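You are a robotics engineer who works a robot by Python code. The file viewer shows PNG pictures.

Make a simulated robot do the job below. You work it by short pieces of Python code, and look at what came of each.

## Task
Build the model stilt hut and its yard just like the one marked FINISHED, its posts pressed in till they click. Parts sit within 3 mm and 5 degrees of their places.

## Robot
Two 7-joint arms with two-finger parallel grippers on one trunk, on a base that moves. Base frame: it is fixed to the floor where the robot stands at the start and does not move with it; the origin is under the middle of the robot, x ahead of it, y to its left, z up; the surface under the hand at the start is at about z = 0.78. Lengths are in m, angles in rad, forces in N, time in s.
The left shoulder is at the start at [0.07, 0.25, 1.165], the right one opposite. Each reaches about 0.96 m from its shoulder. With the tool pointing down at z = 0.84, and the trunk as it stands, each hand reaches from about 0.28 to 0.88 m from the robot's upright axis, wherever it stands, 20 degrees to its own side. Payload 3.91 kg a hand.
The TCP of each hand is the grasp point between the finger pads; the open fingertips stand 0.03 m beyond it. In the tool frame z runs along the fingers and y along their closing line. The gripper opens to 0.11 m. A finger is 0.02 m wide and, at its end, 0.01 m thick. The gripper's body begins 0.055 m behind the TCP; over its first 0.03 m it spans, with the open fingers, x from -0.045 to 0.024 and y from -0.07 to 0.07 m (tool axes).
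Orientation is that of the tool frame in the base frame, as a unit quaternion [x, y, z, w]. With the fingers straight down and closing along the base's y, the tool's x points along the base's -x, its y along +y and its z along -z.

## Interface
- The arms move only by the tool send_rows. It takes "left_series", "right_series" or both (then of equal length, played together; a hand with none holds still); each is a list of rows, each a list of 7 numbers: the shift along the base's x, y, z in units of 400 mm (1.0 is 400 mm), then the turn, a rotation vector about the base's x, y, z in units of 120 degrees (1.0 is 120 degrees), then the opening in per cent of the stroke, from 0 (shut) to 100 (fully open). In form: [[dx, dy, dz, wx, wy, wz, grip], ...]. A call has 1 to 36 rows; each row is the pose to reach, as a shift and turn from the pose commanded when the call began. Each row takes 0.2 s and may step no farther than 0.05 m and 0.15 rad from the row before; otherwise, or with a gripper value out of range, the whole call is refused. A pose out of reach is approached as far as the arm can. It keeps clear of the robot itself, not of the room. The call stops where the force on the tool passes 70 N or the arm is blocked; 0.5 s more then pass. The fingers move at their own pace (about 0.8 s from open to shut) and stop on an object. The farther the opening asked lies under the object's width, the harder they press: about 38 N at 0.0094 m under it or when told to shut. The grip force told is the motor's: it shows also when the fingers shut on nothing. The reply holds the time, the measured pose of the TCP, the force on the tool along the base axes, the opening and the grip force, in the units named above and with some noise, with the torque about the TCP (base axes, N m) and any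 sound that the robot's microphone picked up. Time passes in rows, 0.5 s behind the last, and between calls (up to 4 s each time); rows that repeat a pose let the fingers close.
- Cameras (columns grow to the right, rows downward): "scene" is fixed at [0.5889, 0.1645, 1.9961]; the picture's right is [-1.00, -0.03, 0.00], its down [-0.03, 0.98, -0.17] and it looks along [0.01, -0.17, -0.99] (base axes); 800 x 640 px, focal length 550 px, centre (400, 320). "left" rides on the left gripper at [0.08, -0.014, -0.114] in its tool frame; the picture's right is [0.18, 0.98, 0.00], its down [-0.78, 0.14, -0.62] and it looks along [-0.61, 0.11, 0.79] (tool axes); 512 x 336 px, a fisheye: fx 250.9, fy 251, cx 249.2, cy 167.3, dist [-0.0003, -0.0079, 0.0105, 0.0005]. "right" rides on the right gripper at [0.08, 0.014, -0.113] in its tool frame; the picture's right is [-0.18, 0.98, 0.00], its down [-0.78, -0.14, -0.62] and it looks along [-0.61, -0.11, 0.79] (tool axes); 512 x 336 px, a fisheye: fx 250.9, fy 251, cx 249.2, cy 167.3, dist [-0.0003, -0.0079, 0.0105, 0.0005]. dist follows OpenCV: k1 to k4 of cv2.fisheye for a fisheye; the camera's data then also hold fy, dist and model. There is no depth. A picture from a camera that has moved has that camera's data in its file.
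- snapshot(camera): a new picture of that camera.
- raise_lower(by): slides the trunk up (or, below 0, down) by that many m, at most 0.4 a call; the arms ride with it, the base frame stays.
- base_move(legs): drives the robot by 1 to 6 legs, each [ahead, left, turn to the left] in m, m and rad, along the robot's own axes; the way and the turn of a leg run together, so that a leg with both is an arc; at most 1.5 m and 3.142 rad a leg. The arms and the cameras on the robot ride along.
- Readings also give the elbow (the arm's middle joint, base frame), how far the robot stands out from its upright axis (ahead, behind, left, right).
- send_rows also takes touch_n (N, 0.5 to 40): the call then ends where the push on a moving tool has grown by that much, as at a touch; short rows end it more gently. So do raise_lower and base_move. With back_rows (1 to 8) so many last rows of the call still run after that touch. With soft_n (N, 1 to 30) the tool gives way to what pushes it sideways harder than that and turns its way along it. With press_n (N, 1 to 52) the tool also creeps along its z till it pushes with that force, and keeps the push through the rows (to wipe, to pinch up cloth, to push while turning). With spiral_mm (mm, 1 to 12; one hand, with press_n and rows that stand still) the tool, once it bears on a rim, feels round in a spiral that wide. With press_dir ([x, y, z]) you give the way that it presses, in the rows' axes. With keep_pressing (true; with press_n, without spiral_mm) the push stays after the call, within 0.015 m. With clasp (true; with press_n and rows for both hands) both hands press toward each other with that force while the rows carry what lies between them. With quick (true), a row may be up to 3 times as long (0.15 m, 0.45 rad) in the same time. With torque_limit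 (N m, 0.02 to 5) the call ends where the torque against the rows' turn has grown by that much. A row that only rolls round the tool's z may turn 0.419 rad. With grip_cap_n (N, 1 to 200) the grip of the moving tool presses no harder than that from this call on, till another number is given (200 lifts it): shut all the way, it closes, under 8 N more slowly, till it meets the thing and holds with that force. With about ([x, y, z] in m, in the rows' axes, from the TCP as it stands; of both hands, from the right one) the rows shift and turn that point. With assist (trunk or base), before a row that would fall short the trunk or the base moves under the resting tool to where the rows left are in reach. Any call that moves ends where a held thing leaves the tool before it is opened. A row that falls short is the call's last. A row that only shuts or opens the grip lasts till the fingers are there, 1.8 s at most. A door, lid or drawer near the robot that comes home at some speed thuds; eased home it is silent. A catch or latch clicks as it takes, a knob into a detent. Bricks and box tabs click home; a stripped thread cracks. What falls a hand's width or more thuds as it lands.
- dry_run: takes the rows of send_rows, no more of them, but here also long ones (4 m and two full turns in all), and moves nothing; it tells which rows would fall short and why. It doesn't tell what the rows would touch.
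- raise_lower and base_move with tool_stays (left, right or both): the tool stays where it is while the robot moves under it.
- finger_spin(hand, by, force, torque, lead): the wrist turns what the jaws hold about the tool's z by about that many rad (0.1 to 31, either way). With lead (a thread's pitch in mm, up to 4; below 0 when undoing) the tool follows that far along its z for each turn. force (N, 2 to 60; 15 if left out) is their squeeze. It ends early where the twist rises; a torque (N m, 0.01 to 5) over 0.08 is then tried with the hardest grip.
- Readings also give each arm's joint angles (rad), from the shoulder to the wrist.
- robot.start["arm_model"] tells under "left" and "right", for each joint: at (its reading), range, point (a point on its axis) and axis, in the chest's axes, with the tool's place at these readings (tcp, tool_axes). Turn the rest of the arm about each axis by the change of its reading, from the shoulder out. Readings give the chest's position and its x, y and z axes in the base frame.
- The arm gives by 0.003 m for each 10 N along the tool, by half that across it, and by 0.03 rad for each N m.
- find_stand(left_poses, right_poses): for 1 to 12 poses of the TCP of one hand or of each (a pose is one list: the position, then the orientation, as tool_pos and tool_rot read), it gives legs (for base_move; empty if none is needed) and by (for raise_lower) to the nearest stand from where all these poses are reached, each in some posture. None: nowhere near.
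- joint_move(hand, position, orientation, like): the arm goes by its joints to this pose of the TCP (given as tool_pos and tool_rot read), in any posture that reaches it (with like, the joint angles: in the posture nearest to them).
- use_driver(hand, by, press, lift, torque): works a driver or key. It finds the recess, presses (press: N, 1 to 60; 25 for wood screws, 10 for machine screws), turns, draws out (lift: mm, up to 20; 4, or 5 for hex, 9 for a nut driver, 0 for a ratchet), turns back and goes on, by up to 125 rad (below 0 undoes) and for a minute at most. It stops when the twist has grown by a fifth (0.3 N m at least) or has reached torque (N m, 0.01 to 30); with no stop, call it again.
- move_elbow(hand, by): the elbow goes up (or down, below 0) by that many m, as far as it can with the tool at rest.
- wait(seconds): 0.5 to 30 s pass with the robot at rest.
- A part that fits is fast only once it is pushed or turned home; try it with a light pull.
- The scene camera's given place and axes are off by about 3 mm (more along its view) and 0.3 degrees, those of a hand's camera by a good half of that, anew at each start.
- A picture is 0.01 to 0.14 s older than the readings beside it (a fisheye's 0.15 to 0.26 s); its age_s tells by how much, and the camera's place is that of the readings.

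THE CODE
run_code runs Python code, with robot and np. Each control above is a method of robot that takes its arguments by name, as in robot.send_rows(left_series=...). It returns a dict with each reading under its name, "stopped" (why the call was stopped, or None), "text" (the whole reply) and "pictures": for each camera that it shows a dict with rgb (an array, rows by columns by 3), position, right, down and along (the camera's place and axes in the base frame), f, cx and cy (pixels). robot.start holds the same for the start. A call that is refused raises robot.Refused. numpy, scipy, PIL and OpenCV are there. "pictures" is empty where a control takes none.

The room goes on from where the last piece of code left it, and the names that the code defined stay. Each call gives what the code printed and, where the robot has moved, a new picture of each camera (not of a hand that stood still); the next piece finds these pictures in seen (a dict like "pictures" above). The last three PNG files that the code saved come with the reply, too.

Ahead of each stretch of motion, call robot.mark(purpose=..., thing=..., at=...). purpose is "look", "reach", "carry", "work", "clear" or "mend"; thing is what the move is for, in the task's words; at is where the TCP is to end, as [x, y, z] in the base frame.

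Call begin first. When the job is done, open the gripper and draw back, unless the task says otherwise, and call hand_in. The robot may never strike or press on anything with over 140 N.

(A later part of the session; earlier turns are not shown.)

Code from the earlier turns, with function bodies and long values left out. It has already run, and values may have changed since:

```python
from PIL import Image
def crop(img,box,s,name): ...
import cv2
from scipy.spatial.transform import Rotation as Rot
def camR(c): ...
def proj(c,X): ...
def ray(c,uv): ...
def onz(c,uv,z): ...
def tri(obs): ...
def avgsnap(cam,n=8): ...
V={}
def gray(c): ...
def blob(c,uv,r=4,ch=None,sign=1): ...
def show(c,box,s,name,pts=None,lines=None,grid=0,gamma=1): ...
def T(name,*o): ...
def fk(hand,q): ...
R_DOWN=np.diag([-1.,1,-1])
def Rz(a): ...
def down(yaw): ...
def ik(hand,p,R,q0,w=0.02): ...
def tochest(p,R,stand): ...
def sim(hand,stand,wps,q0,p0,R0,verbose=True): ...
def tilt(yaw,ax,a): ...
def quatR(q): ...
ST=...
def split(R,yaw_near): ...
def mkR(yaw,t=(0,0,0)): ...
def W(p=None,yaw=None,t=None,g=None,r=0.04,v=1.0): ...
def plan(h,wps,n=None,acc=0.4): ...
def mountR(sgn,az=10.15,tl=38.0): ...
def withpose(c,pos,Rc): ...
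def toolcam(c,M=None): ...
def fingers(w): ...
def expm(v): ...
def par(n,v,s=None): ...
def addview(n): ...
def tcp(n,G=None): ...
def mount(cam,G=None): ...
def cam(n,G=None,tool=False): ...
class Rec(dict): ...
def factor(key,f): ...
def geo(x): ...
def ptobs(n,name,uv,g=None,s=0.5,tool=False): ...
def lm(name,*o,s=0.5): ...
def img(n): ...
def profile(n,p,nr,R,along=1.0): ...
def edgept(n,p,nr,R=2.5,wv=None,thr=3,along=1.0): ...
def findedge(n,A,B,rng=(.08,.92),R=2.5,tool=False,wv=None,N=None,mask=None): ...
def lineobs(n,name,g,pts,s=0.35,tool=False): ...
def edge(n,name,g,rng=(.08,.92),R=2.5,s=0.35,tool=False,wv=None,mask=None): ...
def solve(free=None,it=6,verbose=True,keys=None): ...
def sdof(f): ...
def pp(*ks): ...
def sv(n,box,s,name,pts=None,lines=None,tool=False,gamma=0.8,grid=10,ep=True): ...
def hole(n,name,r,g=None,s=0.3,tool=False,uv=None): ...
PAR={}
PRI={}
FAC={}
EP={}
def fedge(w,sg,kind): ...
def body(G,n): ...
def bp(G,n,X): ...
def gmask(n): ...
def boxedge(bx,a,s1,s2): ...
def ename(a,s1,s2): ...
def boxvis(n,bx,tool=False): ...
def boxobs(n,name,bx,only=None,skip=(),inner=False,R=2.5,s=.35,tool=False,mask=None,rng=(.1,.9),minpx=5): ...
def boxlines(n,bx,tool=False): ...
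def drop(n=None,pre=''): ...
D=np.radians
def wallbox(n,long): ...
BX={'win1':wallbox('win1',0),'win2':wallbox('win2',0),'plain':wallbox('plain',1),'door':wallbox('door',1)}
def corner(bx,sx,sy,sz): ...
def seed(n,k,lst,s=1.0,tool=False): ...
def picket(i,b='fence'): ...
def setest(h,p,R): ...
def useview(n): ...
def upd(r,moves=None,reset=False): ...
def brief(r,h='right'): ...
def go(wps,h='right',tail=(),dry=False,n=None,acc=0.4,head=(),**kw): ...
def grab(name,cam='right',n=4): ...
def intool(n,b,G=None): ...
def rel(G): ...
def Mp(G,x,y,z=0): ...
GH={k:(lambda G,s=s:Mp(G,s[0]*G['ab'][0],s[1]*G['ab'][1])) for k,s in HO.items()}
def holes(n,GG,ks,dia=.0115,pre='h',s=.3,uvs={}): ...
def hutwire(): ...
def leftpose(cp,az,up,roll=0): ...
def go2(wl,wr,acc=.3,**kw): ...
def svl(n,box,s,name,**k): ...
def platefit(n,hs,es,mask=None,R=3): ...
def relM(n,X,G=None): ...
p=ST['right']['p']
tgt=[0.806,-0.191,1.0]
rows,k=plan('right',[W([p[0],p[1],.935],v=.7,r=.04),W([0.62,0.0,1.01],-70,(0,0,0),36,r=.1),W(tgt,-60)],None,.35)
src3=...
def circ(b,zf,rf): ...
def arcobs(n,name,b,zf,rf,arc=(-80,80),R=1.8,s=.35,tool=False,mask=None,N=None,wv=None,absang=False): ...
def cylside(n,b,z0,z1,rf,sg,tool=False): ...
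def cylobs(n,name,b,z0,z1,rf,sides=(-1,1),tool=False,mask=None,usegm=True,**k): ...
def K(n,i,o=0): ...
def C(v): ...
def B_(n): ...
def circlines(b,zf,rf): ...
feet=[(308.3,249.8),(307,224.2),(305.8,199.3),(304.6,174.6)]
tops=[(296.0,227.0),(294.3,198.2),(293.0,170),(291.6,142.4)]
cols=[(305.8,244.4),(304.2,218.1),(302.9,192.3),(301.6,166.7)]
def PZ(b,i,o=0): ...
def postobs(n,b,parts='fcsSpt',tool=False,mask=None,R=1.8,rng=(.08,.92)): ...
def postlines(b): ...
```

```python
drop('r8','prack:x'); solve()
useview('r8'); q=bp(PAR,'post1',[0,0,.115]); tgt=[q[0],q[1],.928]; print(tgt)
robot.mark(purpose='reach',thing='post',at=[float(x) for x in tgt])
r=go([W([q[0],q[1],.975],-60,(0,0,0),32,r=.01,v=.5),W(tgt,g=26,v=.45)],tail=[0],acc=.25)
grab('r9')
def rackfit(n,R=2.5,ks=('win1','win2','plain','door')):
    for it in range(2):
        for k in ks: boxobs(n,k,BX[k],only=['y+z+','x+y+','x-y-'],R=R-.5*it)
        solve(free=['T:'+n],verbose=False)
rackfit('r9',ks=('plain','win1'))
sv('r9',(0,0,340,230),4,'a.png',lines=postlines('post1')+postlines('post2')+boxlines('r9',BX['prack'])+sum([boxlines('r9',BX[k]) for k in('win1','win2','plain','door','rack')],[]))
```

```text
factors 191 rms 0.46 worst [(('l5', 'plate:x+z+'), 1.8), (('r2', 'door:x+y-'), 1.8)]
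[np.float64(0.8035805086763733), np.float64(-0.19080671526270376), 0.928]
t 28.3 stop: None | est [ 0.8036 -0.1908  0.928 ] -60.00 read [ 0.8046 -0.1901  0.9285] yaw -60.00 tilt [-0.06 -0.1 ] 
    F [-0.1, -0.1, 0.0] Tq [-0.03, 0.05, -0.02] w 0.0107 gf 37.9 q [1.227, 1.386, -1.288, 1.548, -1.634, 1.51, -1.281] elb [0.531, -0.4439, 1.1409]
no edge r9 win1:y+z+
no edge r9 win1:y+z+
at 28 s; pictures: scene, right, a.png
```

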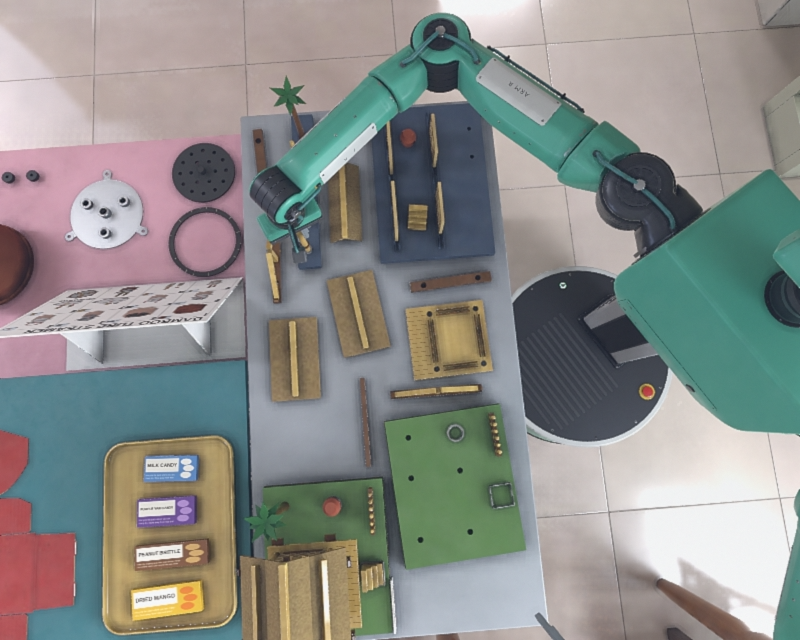

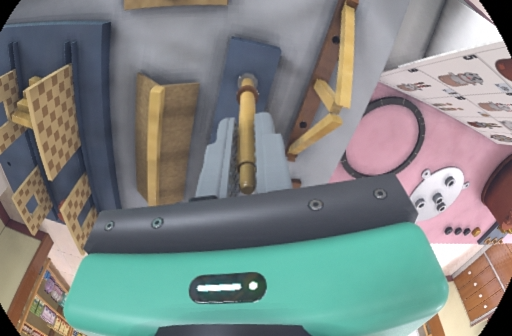

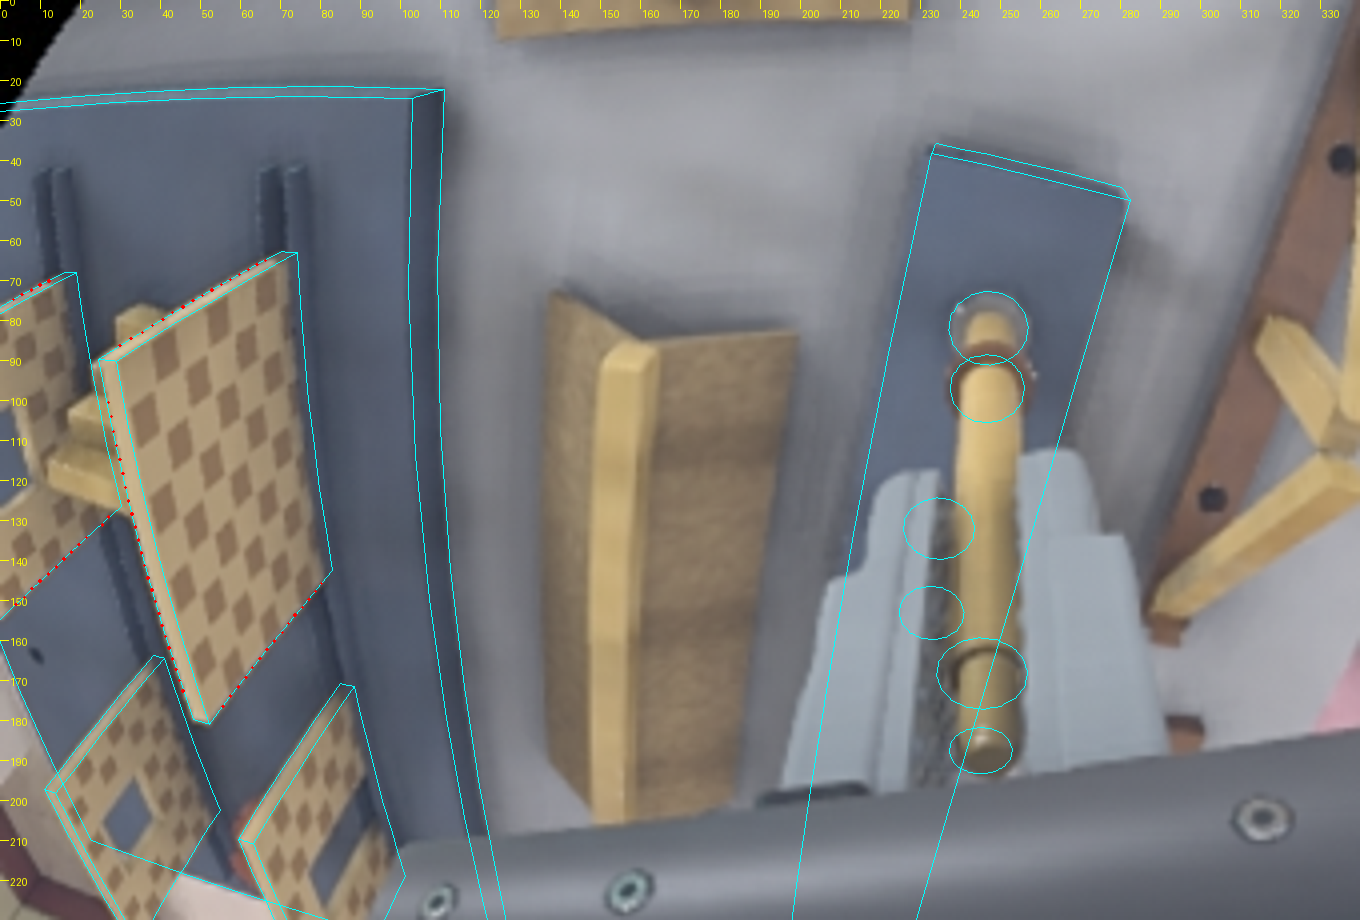

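```python
useview('r9'); p=ST['right']['p']; ZG=p[2]
h=GH['BL'](PAR); tgt=[float(h[0]),float(h[1]),float(h[2]+.031+(ZG-0.800))]; print(tgt)
robot.mark(purpose='carry',thing='post',at=tgt)
r=go([W([p[0],p[1],p[2]+.025],v=.35,r=0.004),W([p[0],p[1],1.035],v=.8,r=.05),W([h[0],h[1],1.035],20,(0,0,0),r=.05),W(tgt,v=.5)],acc=.3)
grab('r10'); grab('l10','left',8)
sv('r10',(100,0,460,220),3.8,'a.png',pts=[g(PAR) for g in GH.values()],lines=boxlines('r10',BX['plate']))
svl('l10',(235,15,305,165),7,'b.png',pts=[g(PAR) for g in GH.values()])
```

```text
[0.535133039262835, 0.42125895366660915, 0.9635313149803945]
t 34.0 stop: None | est [0.5351 0.4213 0.9635] 20.00 read [0.5351 0.4224 0.9633] yaw 20.51 tilt [-0.13  0.09] 
    F [-0.4, -0.8, 0.4] Tq [-0.01, -0.02, -0.04] w 0.0107 gf 38.1 q [1.487, 0.061, -1.431, 1.065, -1.712, 1.646, -1.848] elb [0.5419, 0.051, 1.1344]
at 34 s; pictures: scene, right, a.png, b.png
```

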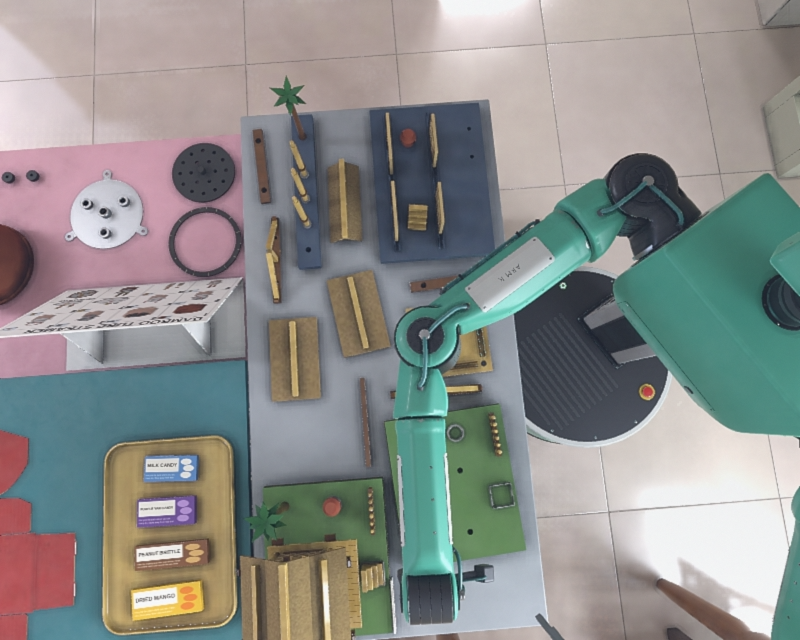

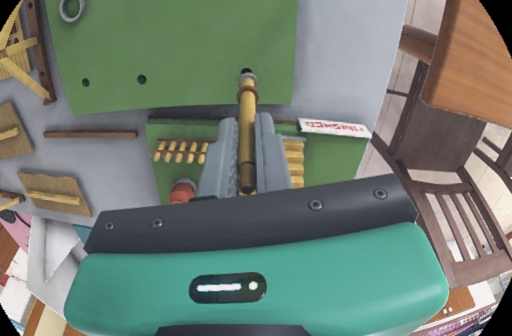

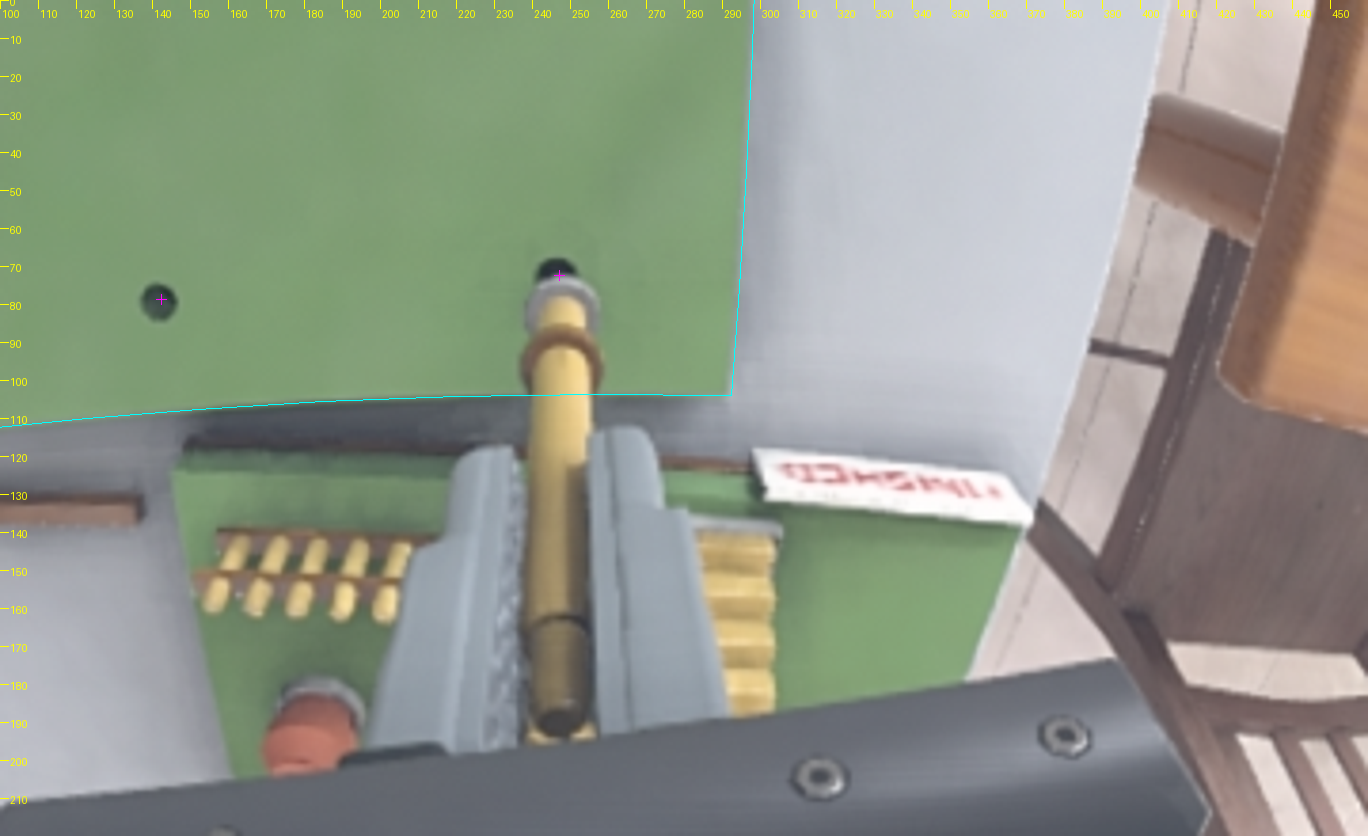

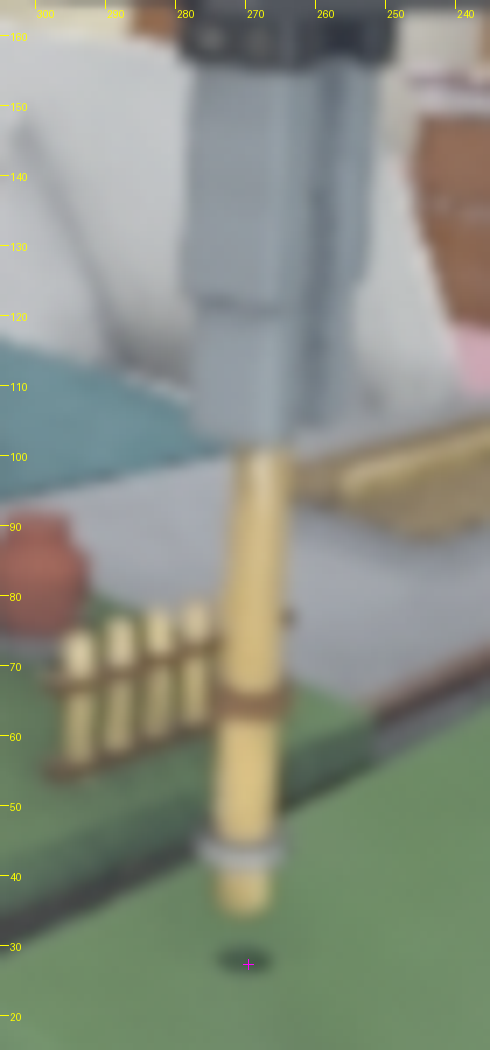

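```python
LREF='l5'
def mkleftref(n,regions):
    g=gray(V[n]).astype(np.uint8); out=[]
    for (x0,y0,x1,y1),dep,N in regions:
        m=np.zeros_like(g); m[y0:y1,x0:x1]=255; f=cv2.goodFeaturesToTrack(g,N,.02,7,mask=m,blockSize=5)
        if f is not None: out+=[(p[0],p[1],dep) for p in f[:,0]]
    return np.array(out,np.float32)
LP=mkleftref('l5',[((330,5,395,35),.38,6),((320,38,420,128),.48,14),((372,135,420,200),.52,5),((275,50,312,95),.52,4),((112,6,170,26),.36,3),((215,160,300,188),3.,5),((425,140,470,200),3.,3)])
def linkleft(n,ref=None,pts=None):
    ref=ref or LREF; pts=LP if pts is None else pts
    def pre(k):
        g=cv2.GaussianBlur(gray(V[k]),(0,0),.6); g=g-cv2.GaussianBlur(g,(0,0),6); return g/ g[5:128,320:420].std()
    a,b=pre(ref),pre(n); good=[]
    for x,y,dep in pts:
        x,y=int(x),int(y); w=6
        if y<w+3: y=w+3
        Tm=a[y-w:y+w+1,x-w:x+w+1]; d=np.zeros(2)
        gy,gx=np.gradient(a[y-w-1:y+w+2,x-w-1:x+w+2]); J=np.c_[gx[1:-1,1:-1].ravel(),gy[1:-1,1:-1].ravel()]
        for it in range(12):
            Pb=cv2.getRectSubPix(b.astype(np.float32),(2*w+1,2*w+1),(float(x+d[0]),float(y+d[1]))); d-=np.linalg.lstsq(J,(Pb-Tm).ravel(),rcond=None)[0]
            if np.abs(d).max()>4: break
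        if np.abs(d).max()<4 and np.corrcoef(Pb.ravel(),Tm.ravel())[0,1]>.95: good.append((x+.5,y+.5,dep,*d))
    good=np.array(good); q=ray(withpose(V[ref],np.zeros(3),np.eye(3)),good[:,:2])*good[:,2:3]; uv=good[:,:2]+good[:,3:]
    def f(G):
        c0=cam(ref,G); return ((proj(cam(n,G),c0['position']+q@camR(c0))-uv)/.12/np.sqrt(len(q)/8)).ravel()
    factor((n,'link'),f)
    factor((n,'still'),lambda G:(tcp(n,G)[0]-tcp(ref,G)[0])/.0006)
    solve(free=['T:'+n],verbose=False)
    print('left link',len(good),'shift',np.median(good[:,3:],0).round(2),'res',np.std(f(PAR))*.12*np.sqrt(len(q)/8))
def heldbody(b,n,ploc,Rloc=None,sig=None):
    # body b rides in the tool of view n: start value from the grasp
    p,R=tcp(n); Q=R@(Rloc if Rloc is not None else R_DOWN); yaw=np.arctan2(Q[1,0],Q[0,0]); rv=Rot.from_matrix(Rz(np.degrees(yaw)).T@Q).as_rotvec()
    par(b,np.r_[p+R@np.array(ploc),rv[0],rv[1],yaw],sig or [1,1,1,1,1,1])
def inplane(b,n,pts,s=.0003):
    def f(G):
        p,R=tcp(n,G); return ((bp(G,b,pts)-p)@R[:,1])/s
    factor((n,b+'plane'),f)
linkleft('l10')
platefit('r10',['BR','palm'],['x+z+','y+z+'],mask=lambda p:not(235<p[0]<260))
heldbody('p1h','r10',[0,0,.128],sig=[1,1,1,.02,.02,1e-4]); inplane('p1h','r10',[[0,0,.10],[0,0,.135]])
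par('peg',[.015,.0052],[.004,.001])
def postleft(n,b,R=2):
    bb=B_(b)
    cylobs(n,b+'s',bb,K('pd',3,.004),K('pd',3,.052),K('pd',4),R=R); cylobs(n,b+'l',bb,C(.008),C(.03),K('pd',4),R=R)
    arcobs(n,b+'C',bb,K('pd',3),K('pd',4),(-35,35),R=R,s=.5)
for it in range(2):
    postobs('r10','p1h','fc'); cylobs('r10','p1hs',B_('p1h'),K('pd',3,.015),K('pd',3,.05),K('pd',4),usegm=False,R=1.8)
    arcobs('r10','hBL',lambda G:(GH['BL'](G),np.eye(3)),C(0.),C(.006),(-70,70),R=2)
    ptobs('r10','p1htop',(247,188),PZ('p1h',7),.8)
    postleft('l10','p1h'); holes('l10',GH,['BL','FR','BR'])
    solve()
pp('p1h','pd','M','T:r10')
def footerr(b,k,z=-.015): return sdof(lambda G:bp(G,b,[0,0,z])-GH[k](G))
print(footerr('p1h','BL'),intool('r10','p1h')[0],intool('r10','p1h')[1][:,2])
sv('r10',(215,55,280,200),7,'a.png',lines=postlines('p1h'))
svl('l10',(245,15,295,110),12,'b.png',lines=postlines('p1h')+[circlines(B_('p1h'),C(-.015),C(.0052))],pts=[GH['BL'](PAR)])
```

```text
left link 35 shift [ 0.13 -0.11] res 0.06336197111591829
   r10 BR [-0.5  0.5] dia 10.7;   r10 palm [-0.5  0.5] dia 10.5;
   r10 BR [0.1 0.1] dia 10.7;   r10 palm [-0.   0.1] dia 10.5;
   l10 BL [0.3 0.2] dia 9.6;   l10 FR [ 0.1 -0.2] dia 8.7;   l10 BR [ 0.3 -0.2] dia 9.2;
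factors 217 rms 0.54 worst [(('l10', 'p1hs-1'), 3.3), (('r10', 'p1hs-1'), 2.0), (('l5', 'plate:x+z+'), 1.9), (('r2', 'door:x+y-'), 1.8)]
   l10 BL [0.2 0.2] dia 9.6;   l10 FR [-0.  -0.1] dia 8.7;   l10 BR [ 0.2 -0.2] dia 9.2;
factors 217 rms 0.51 worst [(('r10', 'p1hs-1'), 2.5), (('l5', 'plate:x+z+'), 1.9), (('r2', 'door:x+y-'), 1.8)]
  p1h [0.536  0.423  0.8345 0.0009 0.0047 0.355 ] +- [0.53 0.49 2.02 3.43 5.95 0.1 ]
  pd [0.0098 0.0033 0.008  0.042  0.0058 0.14   0.0038 0.1547] +- [0.47 1.68 2.   1.83 0.08 2.2  0.1  2.06]
  M [ 0.4957  0.3507  0.8045 -0.      0.      0.1841] +- [0.34 0.39 0.74 0.1  0.1  1.24]
  T:r10 [ 0.5352  0.4227  0.9634  0.0003  0.0003 -0.0002] +- [0.48 0.5  0.53 1.37 1.42 1.23]
(array([0.0005, 0.002 , 0.0149]), array([0.0005, 0.0004, 0.0019])) [-0.0012  0.0001  0.129 ] [-0.0025 -0.0018 -1.    ]
at 34 s; pictures: a.png, b.png
```

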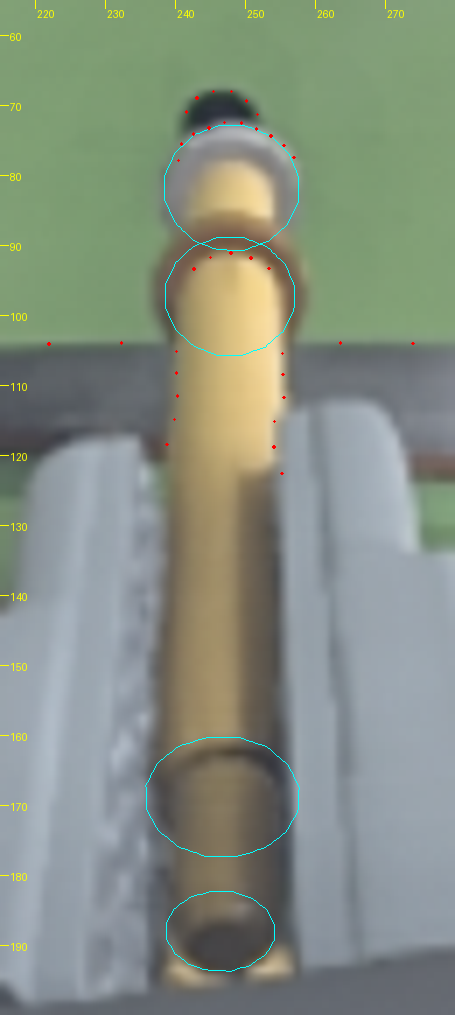

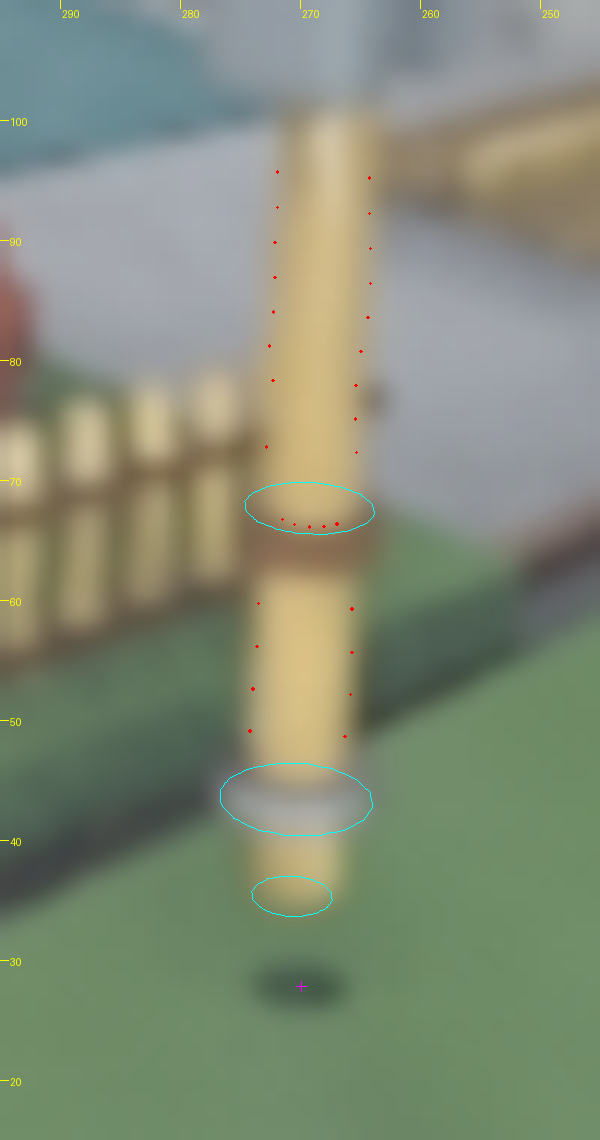

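```python
useview('r10'); p=ST['right']['p']; d=np.array([-0.0003,-0.0018,0])
tgt=p+d+[0,0,-0.031]
robot.mark(purpose='carry',thing='post',at=[float(x) for x in tgt])
r=go([W(p+d+[0,0,-.010],t=(0,0,0),v=.1,r=0.002),W(tgt,v=.05)],touch_n=8,acc=.1)
grab('l11','left'); svl('l11',(245,10,295,110),10,'b.png',pts=[GH['BL'](PAR)])
```

```text
t 37.0 stop: None | est [0.5349 0.4209 0.9324] 20.36 read [0.5347 0.4207 0.9337] yaw 20.39 tilt [ 0.25 -0.07] 
    F [-0.8, 2.7, 3.0] Tq [0.03, 0.13, 0.0] w 0.0107 gf 38.0 q [1.449, 0.07, -1.454, 1.075, -1.735, 1.6, -1.845] elb [0.5429, 0.0484, 1.1148]
   > heard: snap
at 37 s; pictures: scene, right, b.png
```

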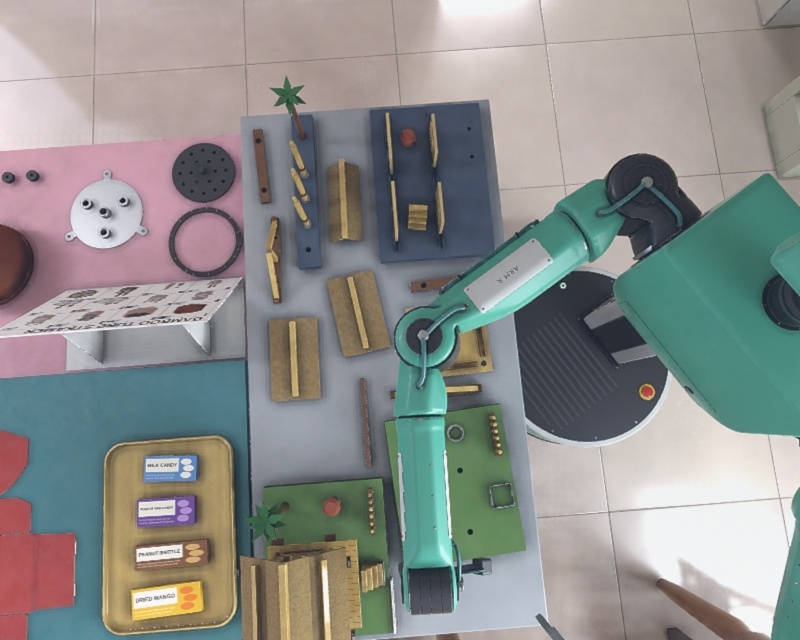

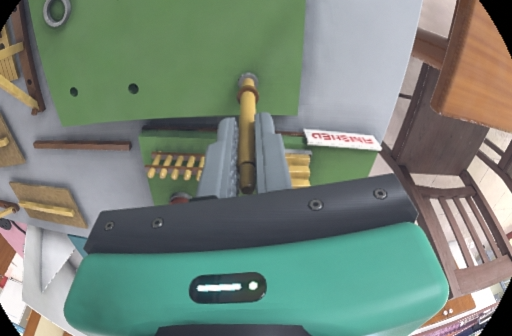

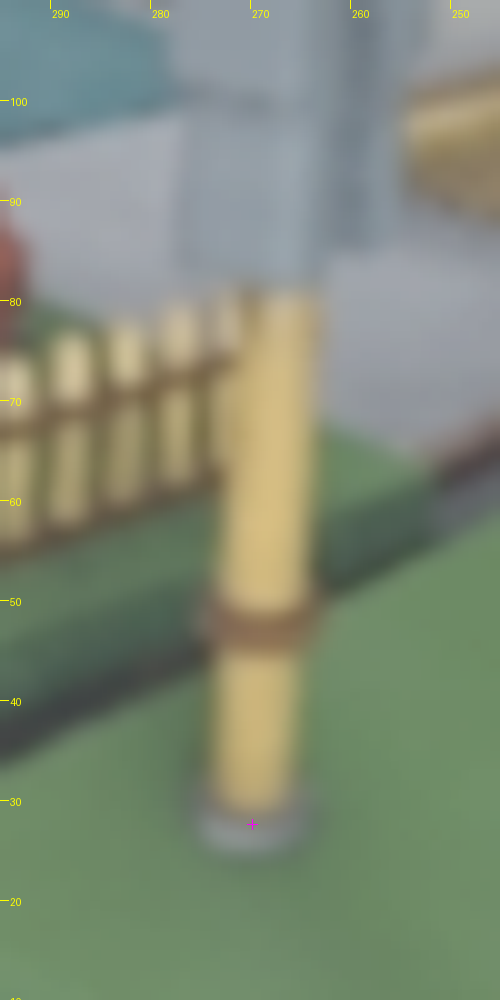

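```python
p=ST['right']['p']; tgt=p+[0,0.0003,-0.004]
robot.mark(purpose='work',thing='post',at=[float(x) for x in tgt])
r=go([W(tgt,v=.04)],touch_n=20,acc=.1)
grab('r11'); grab('l11b','left'); 
a=gray(V['l11'])[20:60,258:282]; b=gray(V['l11b'])[20:60,258:282]; print(cv2.phaseCorrelate(a,b,cv2.createHanningWindow(a.shape[::-1],cv2.CV_32F)))
```

```text
t 37.8 stop: None | est [0.5349 0.4208 0.9337] 20.39 read [0.5349 0.4208 0.9337] yaw 20.39 tilt [ 0.13 -0.09] 
    F [-3.1, 1.2, 10.0] Tq [-0.08, 0.23, 0.02] w 0.0107 gf 38.5 q [1.447, 0.066, -1.454, 1.068, -1.733, 1.6, -1.85] elb [0.5433, 0.0467, 1.1148]
((0.6328467463398333, -0.26091986192086125), 1.0291255722443262)
at 38 s; pictures: scene
```

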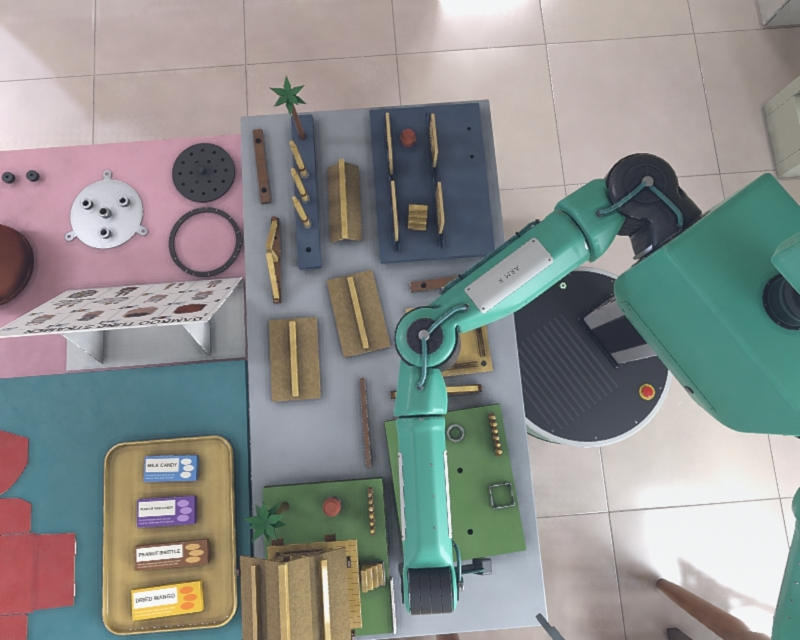

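```python
setest('right',[0.5349,0.4212,0.9290],ST['right']['R'])
def leave_and_reach(thing,up,wps,g,next_thing,acc=.35):
    p=ST['right']['p']
    robot.mark(purpose='clear',thing=thing,at=[float(p[0]),float(p[1]),float(up)])
    r=go([W([p[0],p[1],up],g=g,v=.7)],head=[g],acc=.5)
    robot.mark(purpose='reach',thing=next_thing,at=[float(x) for x in wps[-1]['p']])
    return go(wps,acc=acc)
def release(thing,g):
    p=ST['right']['p']; robot.mark(purpose='clear',thing=thing,at=[float(x) for x in p])
    r=robot.send_rows(right_series=[[0,0,0,0,0,0,float(g)]]); ST['right']['g']=g; upd(r,{'right':([0]*7,ST['right']['yaw'])}); brief(r); return r
p=ST['right']['p'].copy()
q=bp(PAR,'post2',[0,0,.115]); tgt=[float(q[0]),float(q[1])+.001,1.0]
robot.mark(purpose='reach',thing='post',at=tgt)
r=go([W([p[0],p[1],1.025],v=.8,r=.025),W([q[0]-.02,q[1]+.05,1.025],-60,(0,0,0),34,r=.04),W(tgt)],head=[32],acc=.35)
grab('r12'); grab('l12','left',8); grab('s12','scene')
rackfit('r12',ks=('plain','win1','win2'))
sv('r12',(0,0,340,230),4,'a.png',lines=postlines('post3')+postlines('post2')+boxlines('r12',BX['prack'])+sum([boxlines('r12',BX[k]) for k in('win1','win2','plain','door','rack')],[]))
par('pBL',np.r_[GH['BL'](PAR),0,0,0],[1,1,1,.02,.02,1e-4])
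svl('l12',(245,10,295,140),8,'b.png',lines=postlines('pBL'))
```

```text
t 44.8 stop: None | est [ 0.8103 -0.2492  1.    ] -60.00 read [ 0.8134 -0.251   0.999 ] yaw -59.90 tilt [-0.1   0.06] 
    F [0.5, -0.3, 1.3] Tq [0.0, 0.01, 0.02] w 0.0376 gf 0.1 q [1.339, 1.47, -1.239, 1.504, -1.602, 1.669, -1.41] elb [0.5118, -0.4709, 1.155]
   > heard: pop
at 45 s; pictures: scene, right, a.png, b.png
```

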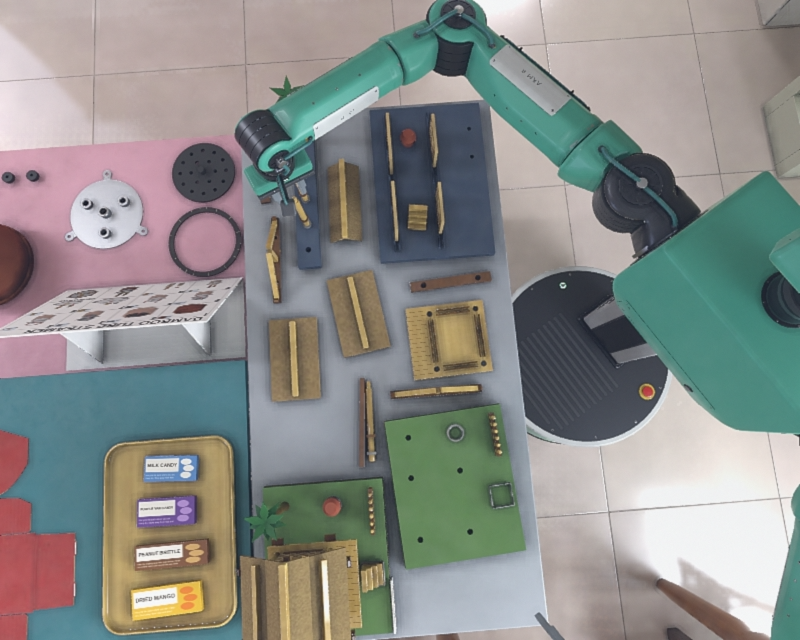

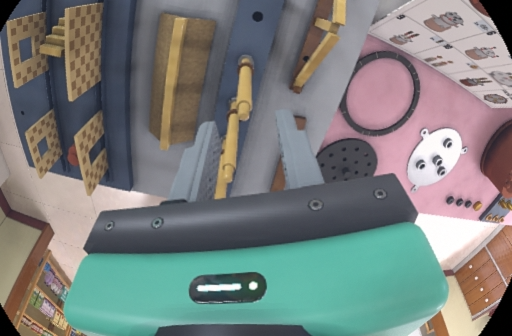

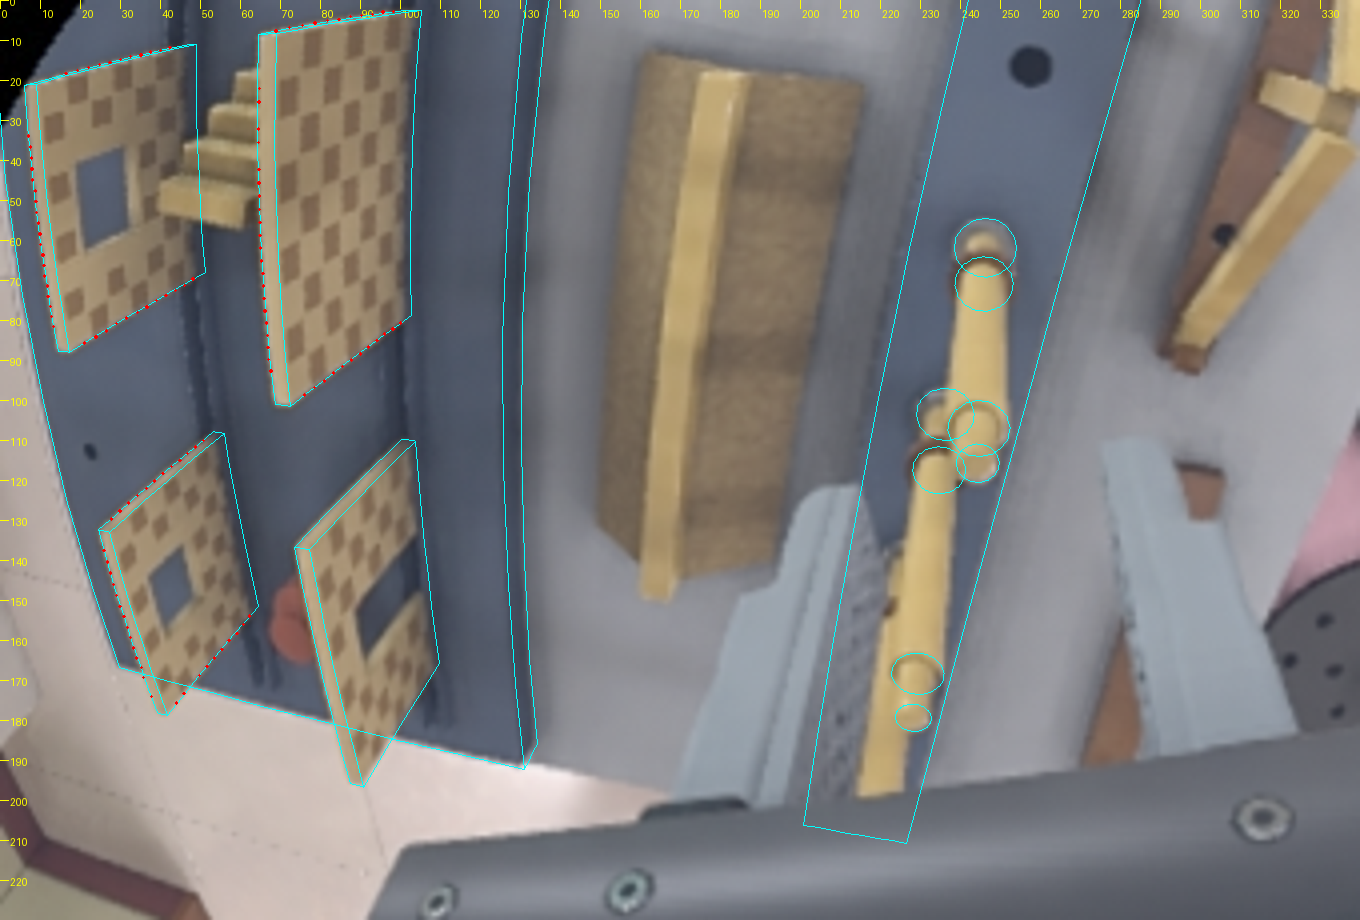

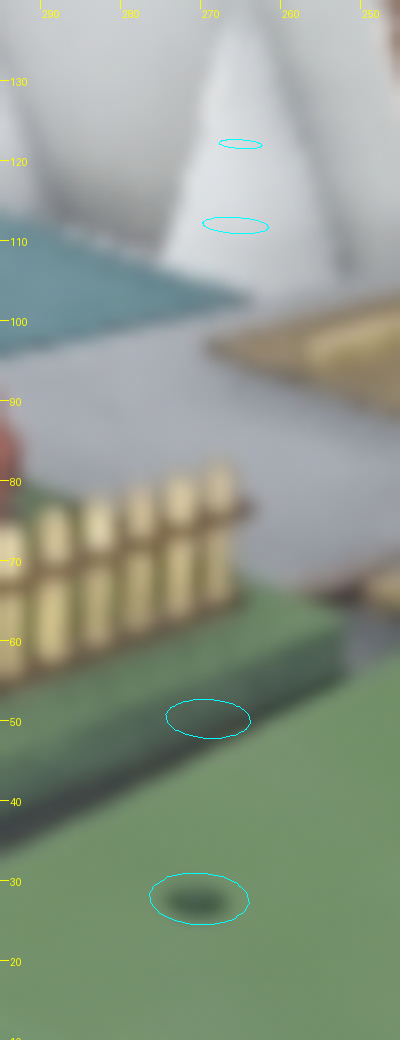

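```python
_s=dict(ST['right']); setest('right',[0.5349,0.4212,0.929],down(20)); ST['right']['g']=0
print('grip column of the last call:',[32]+[round(x[6]) for x in plan('right',[W([.5349,.4212,1.025],v=.8,r=.025),W([.79,-.2,1.025],-60,(0,0,0),34,r=.04),W(tgt)],None,.35)[0]])
ST['right']=_s
def go(wps,h='right',tail=(),dry=False,n=None,acc=0.4,head=(),**kw):
    g0=ST[h]['g']
    if len(head): ST[h]['g']=float(head[-1])
    rows,k=plan(h,wps,n,acc); ST[h]['g']=g0
    rows=[[0.]*6+[float(g)] for g in head]+rows
    for g in tail: rows.append(rows[-1][:6]+[float(g)])
    if dry:
        r=robot.dry_run(**{h+'_series':rows}); print(len(rows),'rows:',r['text']); return r
    print('grip',[round(x[6]) for x in rows])
    r=robot.send_rows(**{h+'_series':rows},**kw); ST[h]['g']=rows[-1][6]
    upd(r,{h:(rows[-1],k[3])},reset=('press_n' in kw or 'soft_n' in kw)); brief(r,h); return r
a=Image.fromarray(V['s8']['rgb']).crop((340,365,400,480)).resize((540,1035),Image.BICUBIC); b=Image.fromarray(V['s12']['rgb']).crop((340,365,400,480)).resize((540,1035),Image.BICUBIC)
Image.fromarray(np.hstack([a,b])).save('a.png')
d=np.abs(V['s12']['rgbf']-V['s8']['rgbf']).mean(2); Image.fromarray(np.clip(d*6,0,255).astype(np.uint8)).crop((220,60,560,640)).resize((680,1160)).save('b.png')
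svl('l12',(195,45,275,105),12,'c.png')
```

```text
grip column of the last call: [32, 0, 0, 0, 1, 3, 6, 8, 10, 13, 15, 17, 19, 22, 24, 26, 29, 31, 33, 34, 34, 34]
at 45 s; pictures: a.png, b.png, c.png
```

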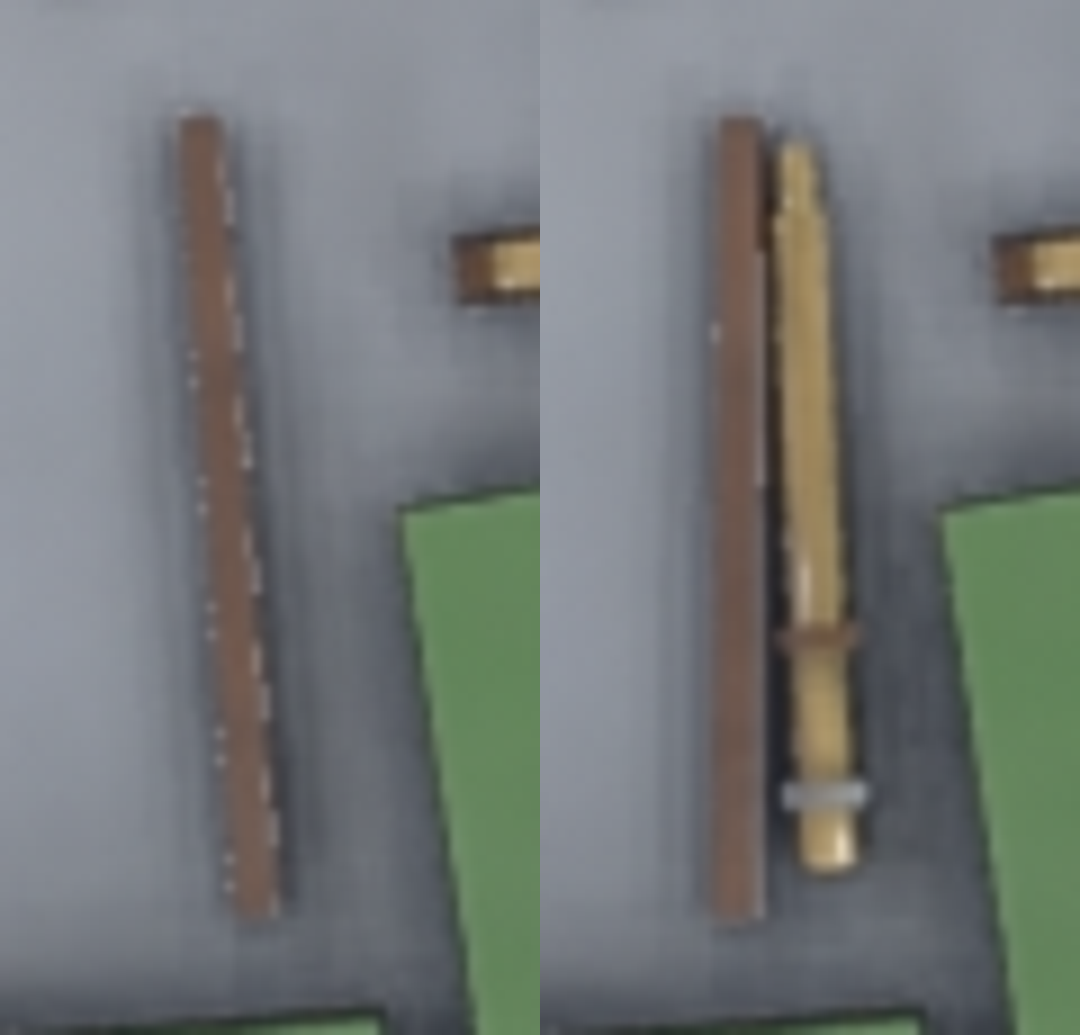

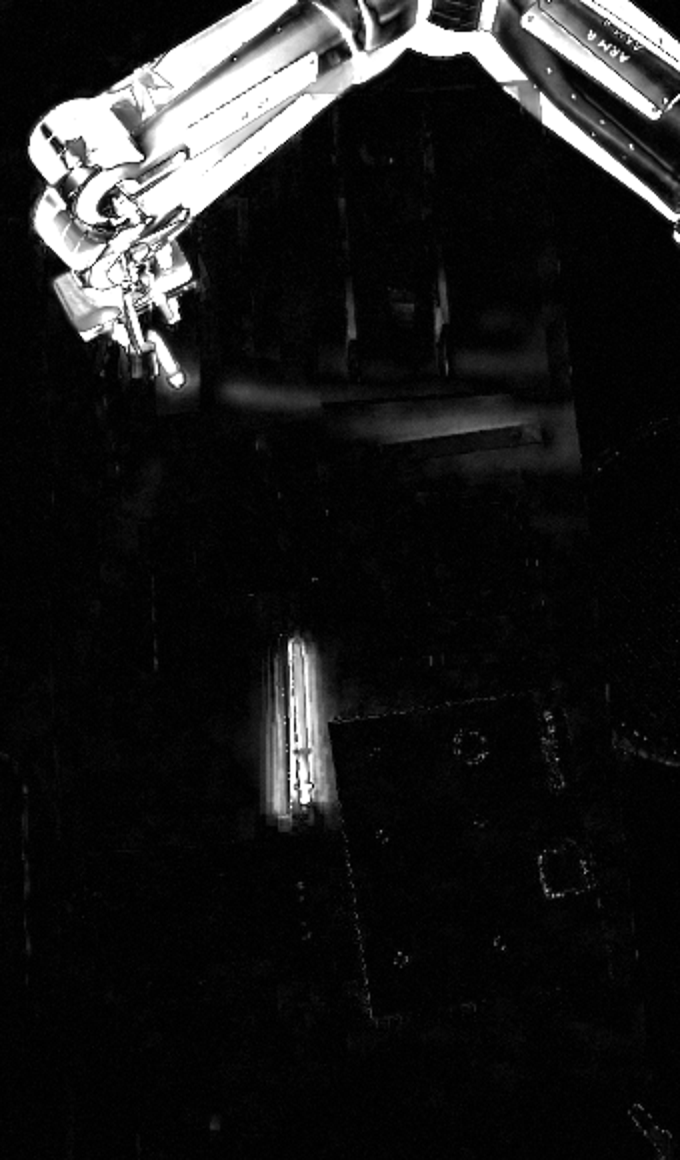

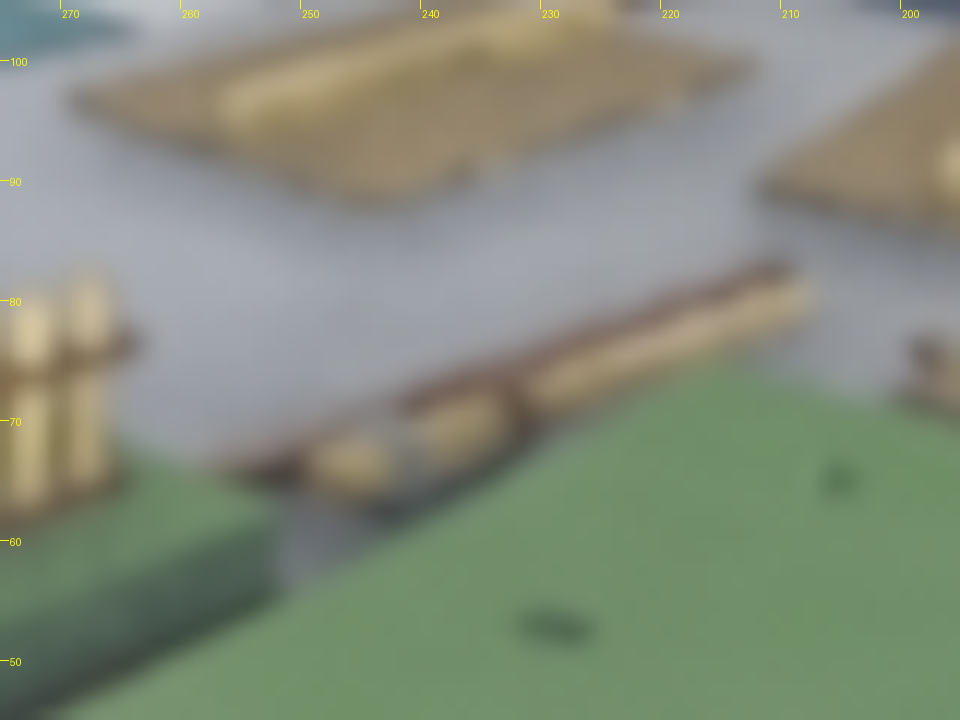

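```python
class Remap:
    def __init__(s,G,m): s.G=G; s.m=m
    def __bool__(s): return True
    def __getitem__(s,k): return s.G[s.m.get(k,k)]
def fork(name,old,sig=None):
    PAR[old]=PAR[name].copy(); PRI[old]=PRI[name]; m={name:old}
    for key,(f,u) in list(FAC.items()):
        if name in u: FAC[key]=((lambda G,f=f:f(Remap(G,m))),[old if x==name else x for x in u])
    PRI[name]=(PAR[name].copy(),PRI[name][1])
    if sig is not None: factor(('c',old),lambda G:(G[name]-G[old])/np.array(sig))
PAR.pop('pBL'); PRI.pop('pBL')
fork('M','M0',[.002,.002,1e-4,1,1,.01])
linkleft('l12'); holes('l12',GH,['FR','BR','BL','palm']); holes('s12',GH,['FR','BR','BL','FL','palm']); holes('s8',{k:(lambda G,g=g:g(Remap(G,{'M':'M0'}))) for k,g in GH.items()},['FR','BR','BL','FL','palm'])
par('rh1',PAR['post1'][:3]); factor(('c','rh1'),lambda G:(G['rh1']-G['post1'][:3])/[.0005,.0005,.0001])
hole('r12','rh1',7.5,uv=(257.5,16.5)); hole('s12','rh1',4)
def rackposts(n,a,b=None):
    for it in range(2):
        postobs(n,a,'fcspt',rng=(.05,.8))
        if b:
            v0=proj(cam(n),bp(PAR,a,[0,0,.16]))[0]
            postobs(n,b,'cs',mask=lambda p:not(p[0]>v0[0]-9 and p[1]<v0[1]+6) and not(p[0]<228 and p[1]>133))
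        solve(free=['T:'+n,a]+([b] if b else []),verbose=False)
rackposts('r12','post2','post3'); solve()
pp('M','M0','post2','post3','T:r12'); print(sdof(lambda G:G['M']-G['M0']))
useview('r12'); q=bp(PAR,'post2',[0,0,.115]); tgt=[float(q[0]),float(q[1]),.928]; print(tgt)
robot.mark(purpose='reach',thing='post',at=tgt)
r=go([W([q[0],q[1],.975],-60,(0,0,0),32,r=.01,v=.5),W(tgt,g=26,v=.45)],tail=[0],acc=.25)
grab('r13')
```

```text
left link 38 shift [ 0.63 -0.43] res 0.18492027658316804
   l12 FR [-0.2 -0.1] dia 8.9;   l12 BR [ 0.  -0.2] dia 9.2;   l12 BL [ 0.3 -0.1] dia 9.2;   l12 palm [-1.6 -0.2] dia 7.8;
   s12 FR [-0.1 -0. ] dia 11.9;   s12 BR [-0.2 -0.2] dia 11.7;   s12 BL [-0.2  0. ] dia 12.3;   s12 FL [-0.2 -0. ] dia 12.2;   s12 palm [-0.2 -0.1] dia 11.4;
   s8 FR [-0.  -0.1] dia 11.8;   s8 BR [-0.1 -0.1] dia 11.7;   s8 BL [-0.1  0.1] dia 12.3;   s8 FL [-0.1  0. ] dia 12.3;   s8 palm [-0.2 -0.1] dia 11.4;
factors 256 rms 0.59 worst [(('l12', 'link'), 3.5), (('l12', 'hpalm'), 3.2), (('r10', 'p1hs-1'), 2.7), (('l5', 'plate:x+z+'), 1.9), (('r2', 'door:x+y-'), 1.8), (('l12', 'still'), 1.6)]
  M [ 0.4959  0.3507  0.8043 -0.      0.      0.1812] +- [0.42 0.46 0.72 0.1  0.1  2.63]
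  M0 [ 0.4957  0.3508  0.8043 -0.      0.      0.1844] +- [0.33 0.38 0.72 0.1  0.1  1.17]
  post2 [ 0.81   -0.2501  0.8001  0.0002  0.0016 -0.    ] +- [0.49 0.69 1.88 5.08 2.58 0.1 ]
  post3 [ 0.8164 -0.3095  0.8001  0.001   0.004  -0.    ] +- [0.7  1.05 1.89 9.28 6.13 0.1 ]
  T:r12 [ 0.8135 -0.2514  0.9984 -0.0001  0.0001  0.0004] +- [0.38 0.41 0.46 1.31 1.23 1.03]
(array([ 0.0002, -0.    , -0.    ,  0.    ,  0.    , -0.0032]), array([0.0003, 0.0003, 0.0001, 0.0001, 0.0001, 0.0026]))
[0.8101998570949, -0.25009184094263087, 0.928]
grip [34, 33, 30, 28, 27, 26, 0]
t 46.8 stop: None | est [ 0.8102 -0.2501  0.928 ] -60.00 read [ 0.8091 -0.2484  0.9288] yaw -59.90 tilt [-0.16 -0.04] 
    F [0.9, 0.2, 0.2] Tq [0.03, -0.04, 0.02] w 0.0109 gf 37.9 q [1.22, 1.475, -1.293, 1.52, -1.604, 1.494, -1.396] elb [0.5076, -0.4732, 1.1492]
at 47 s; pictures: scene, right
```

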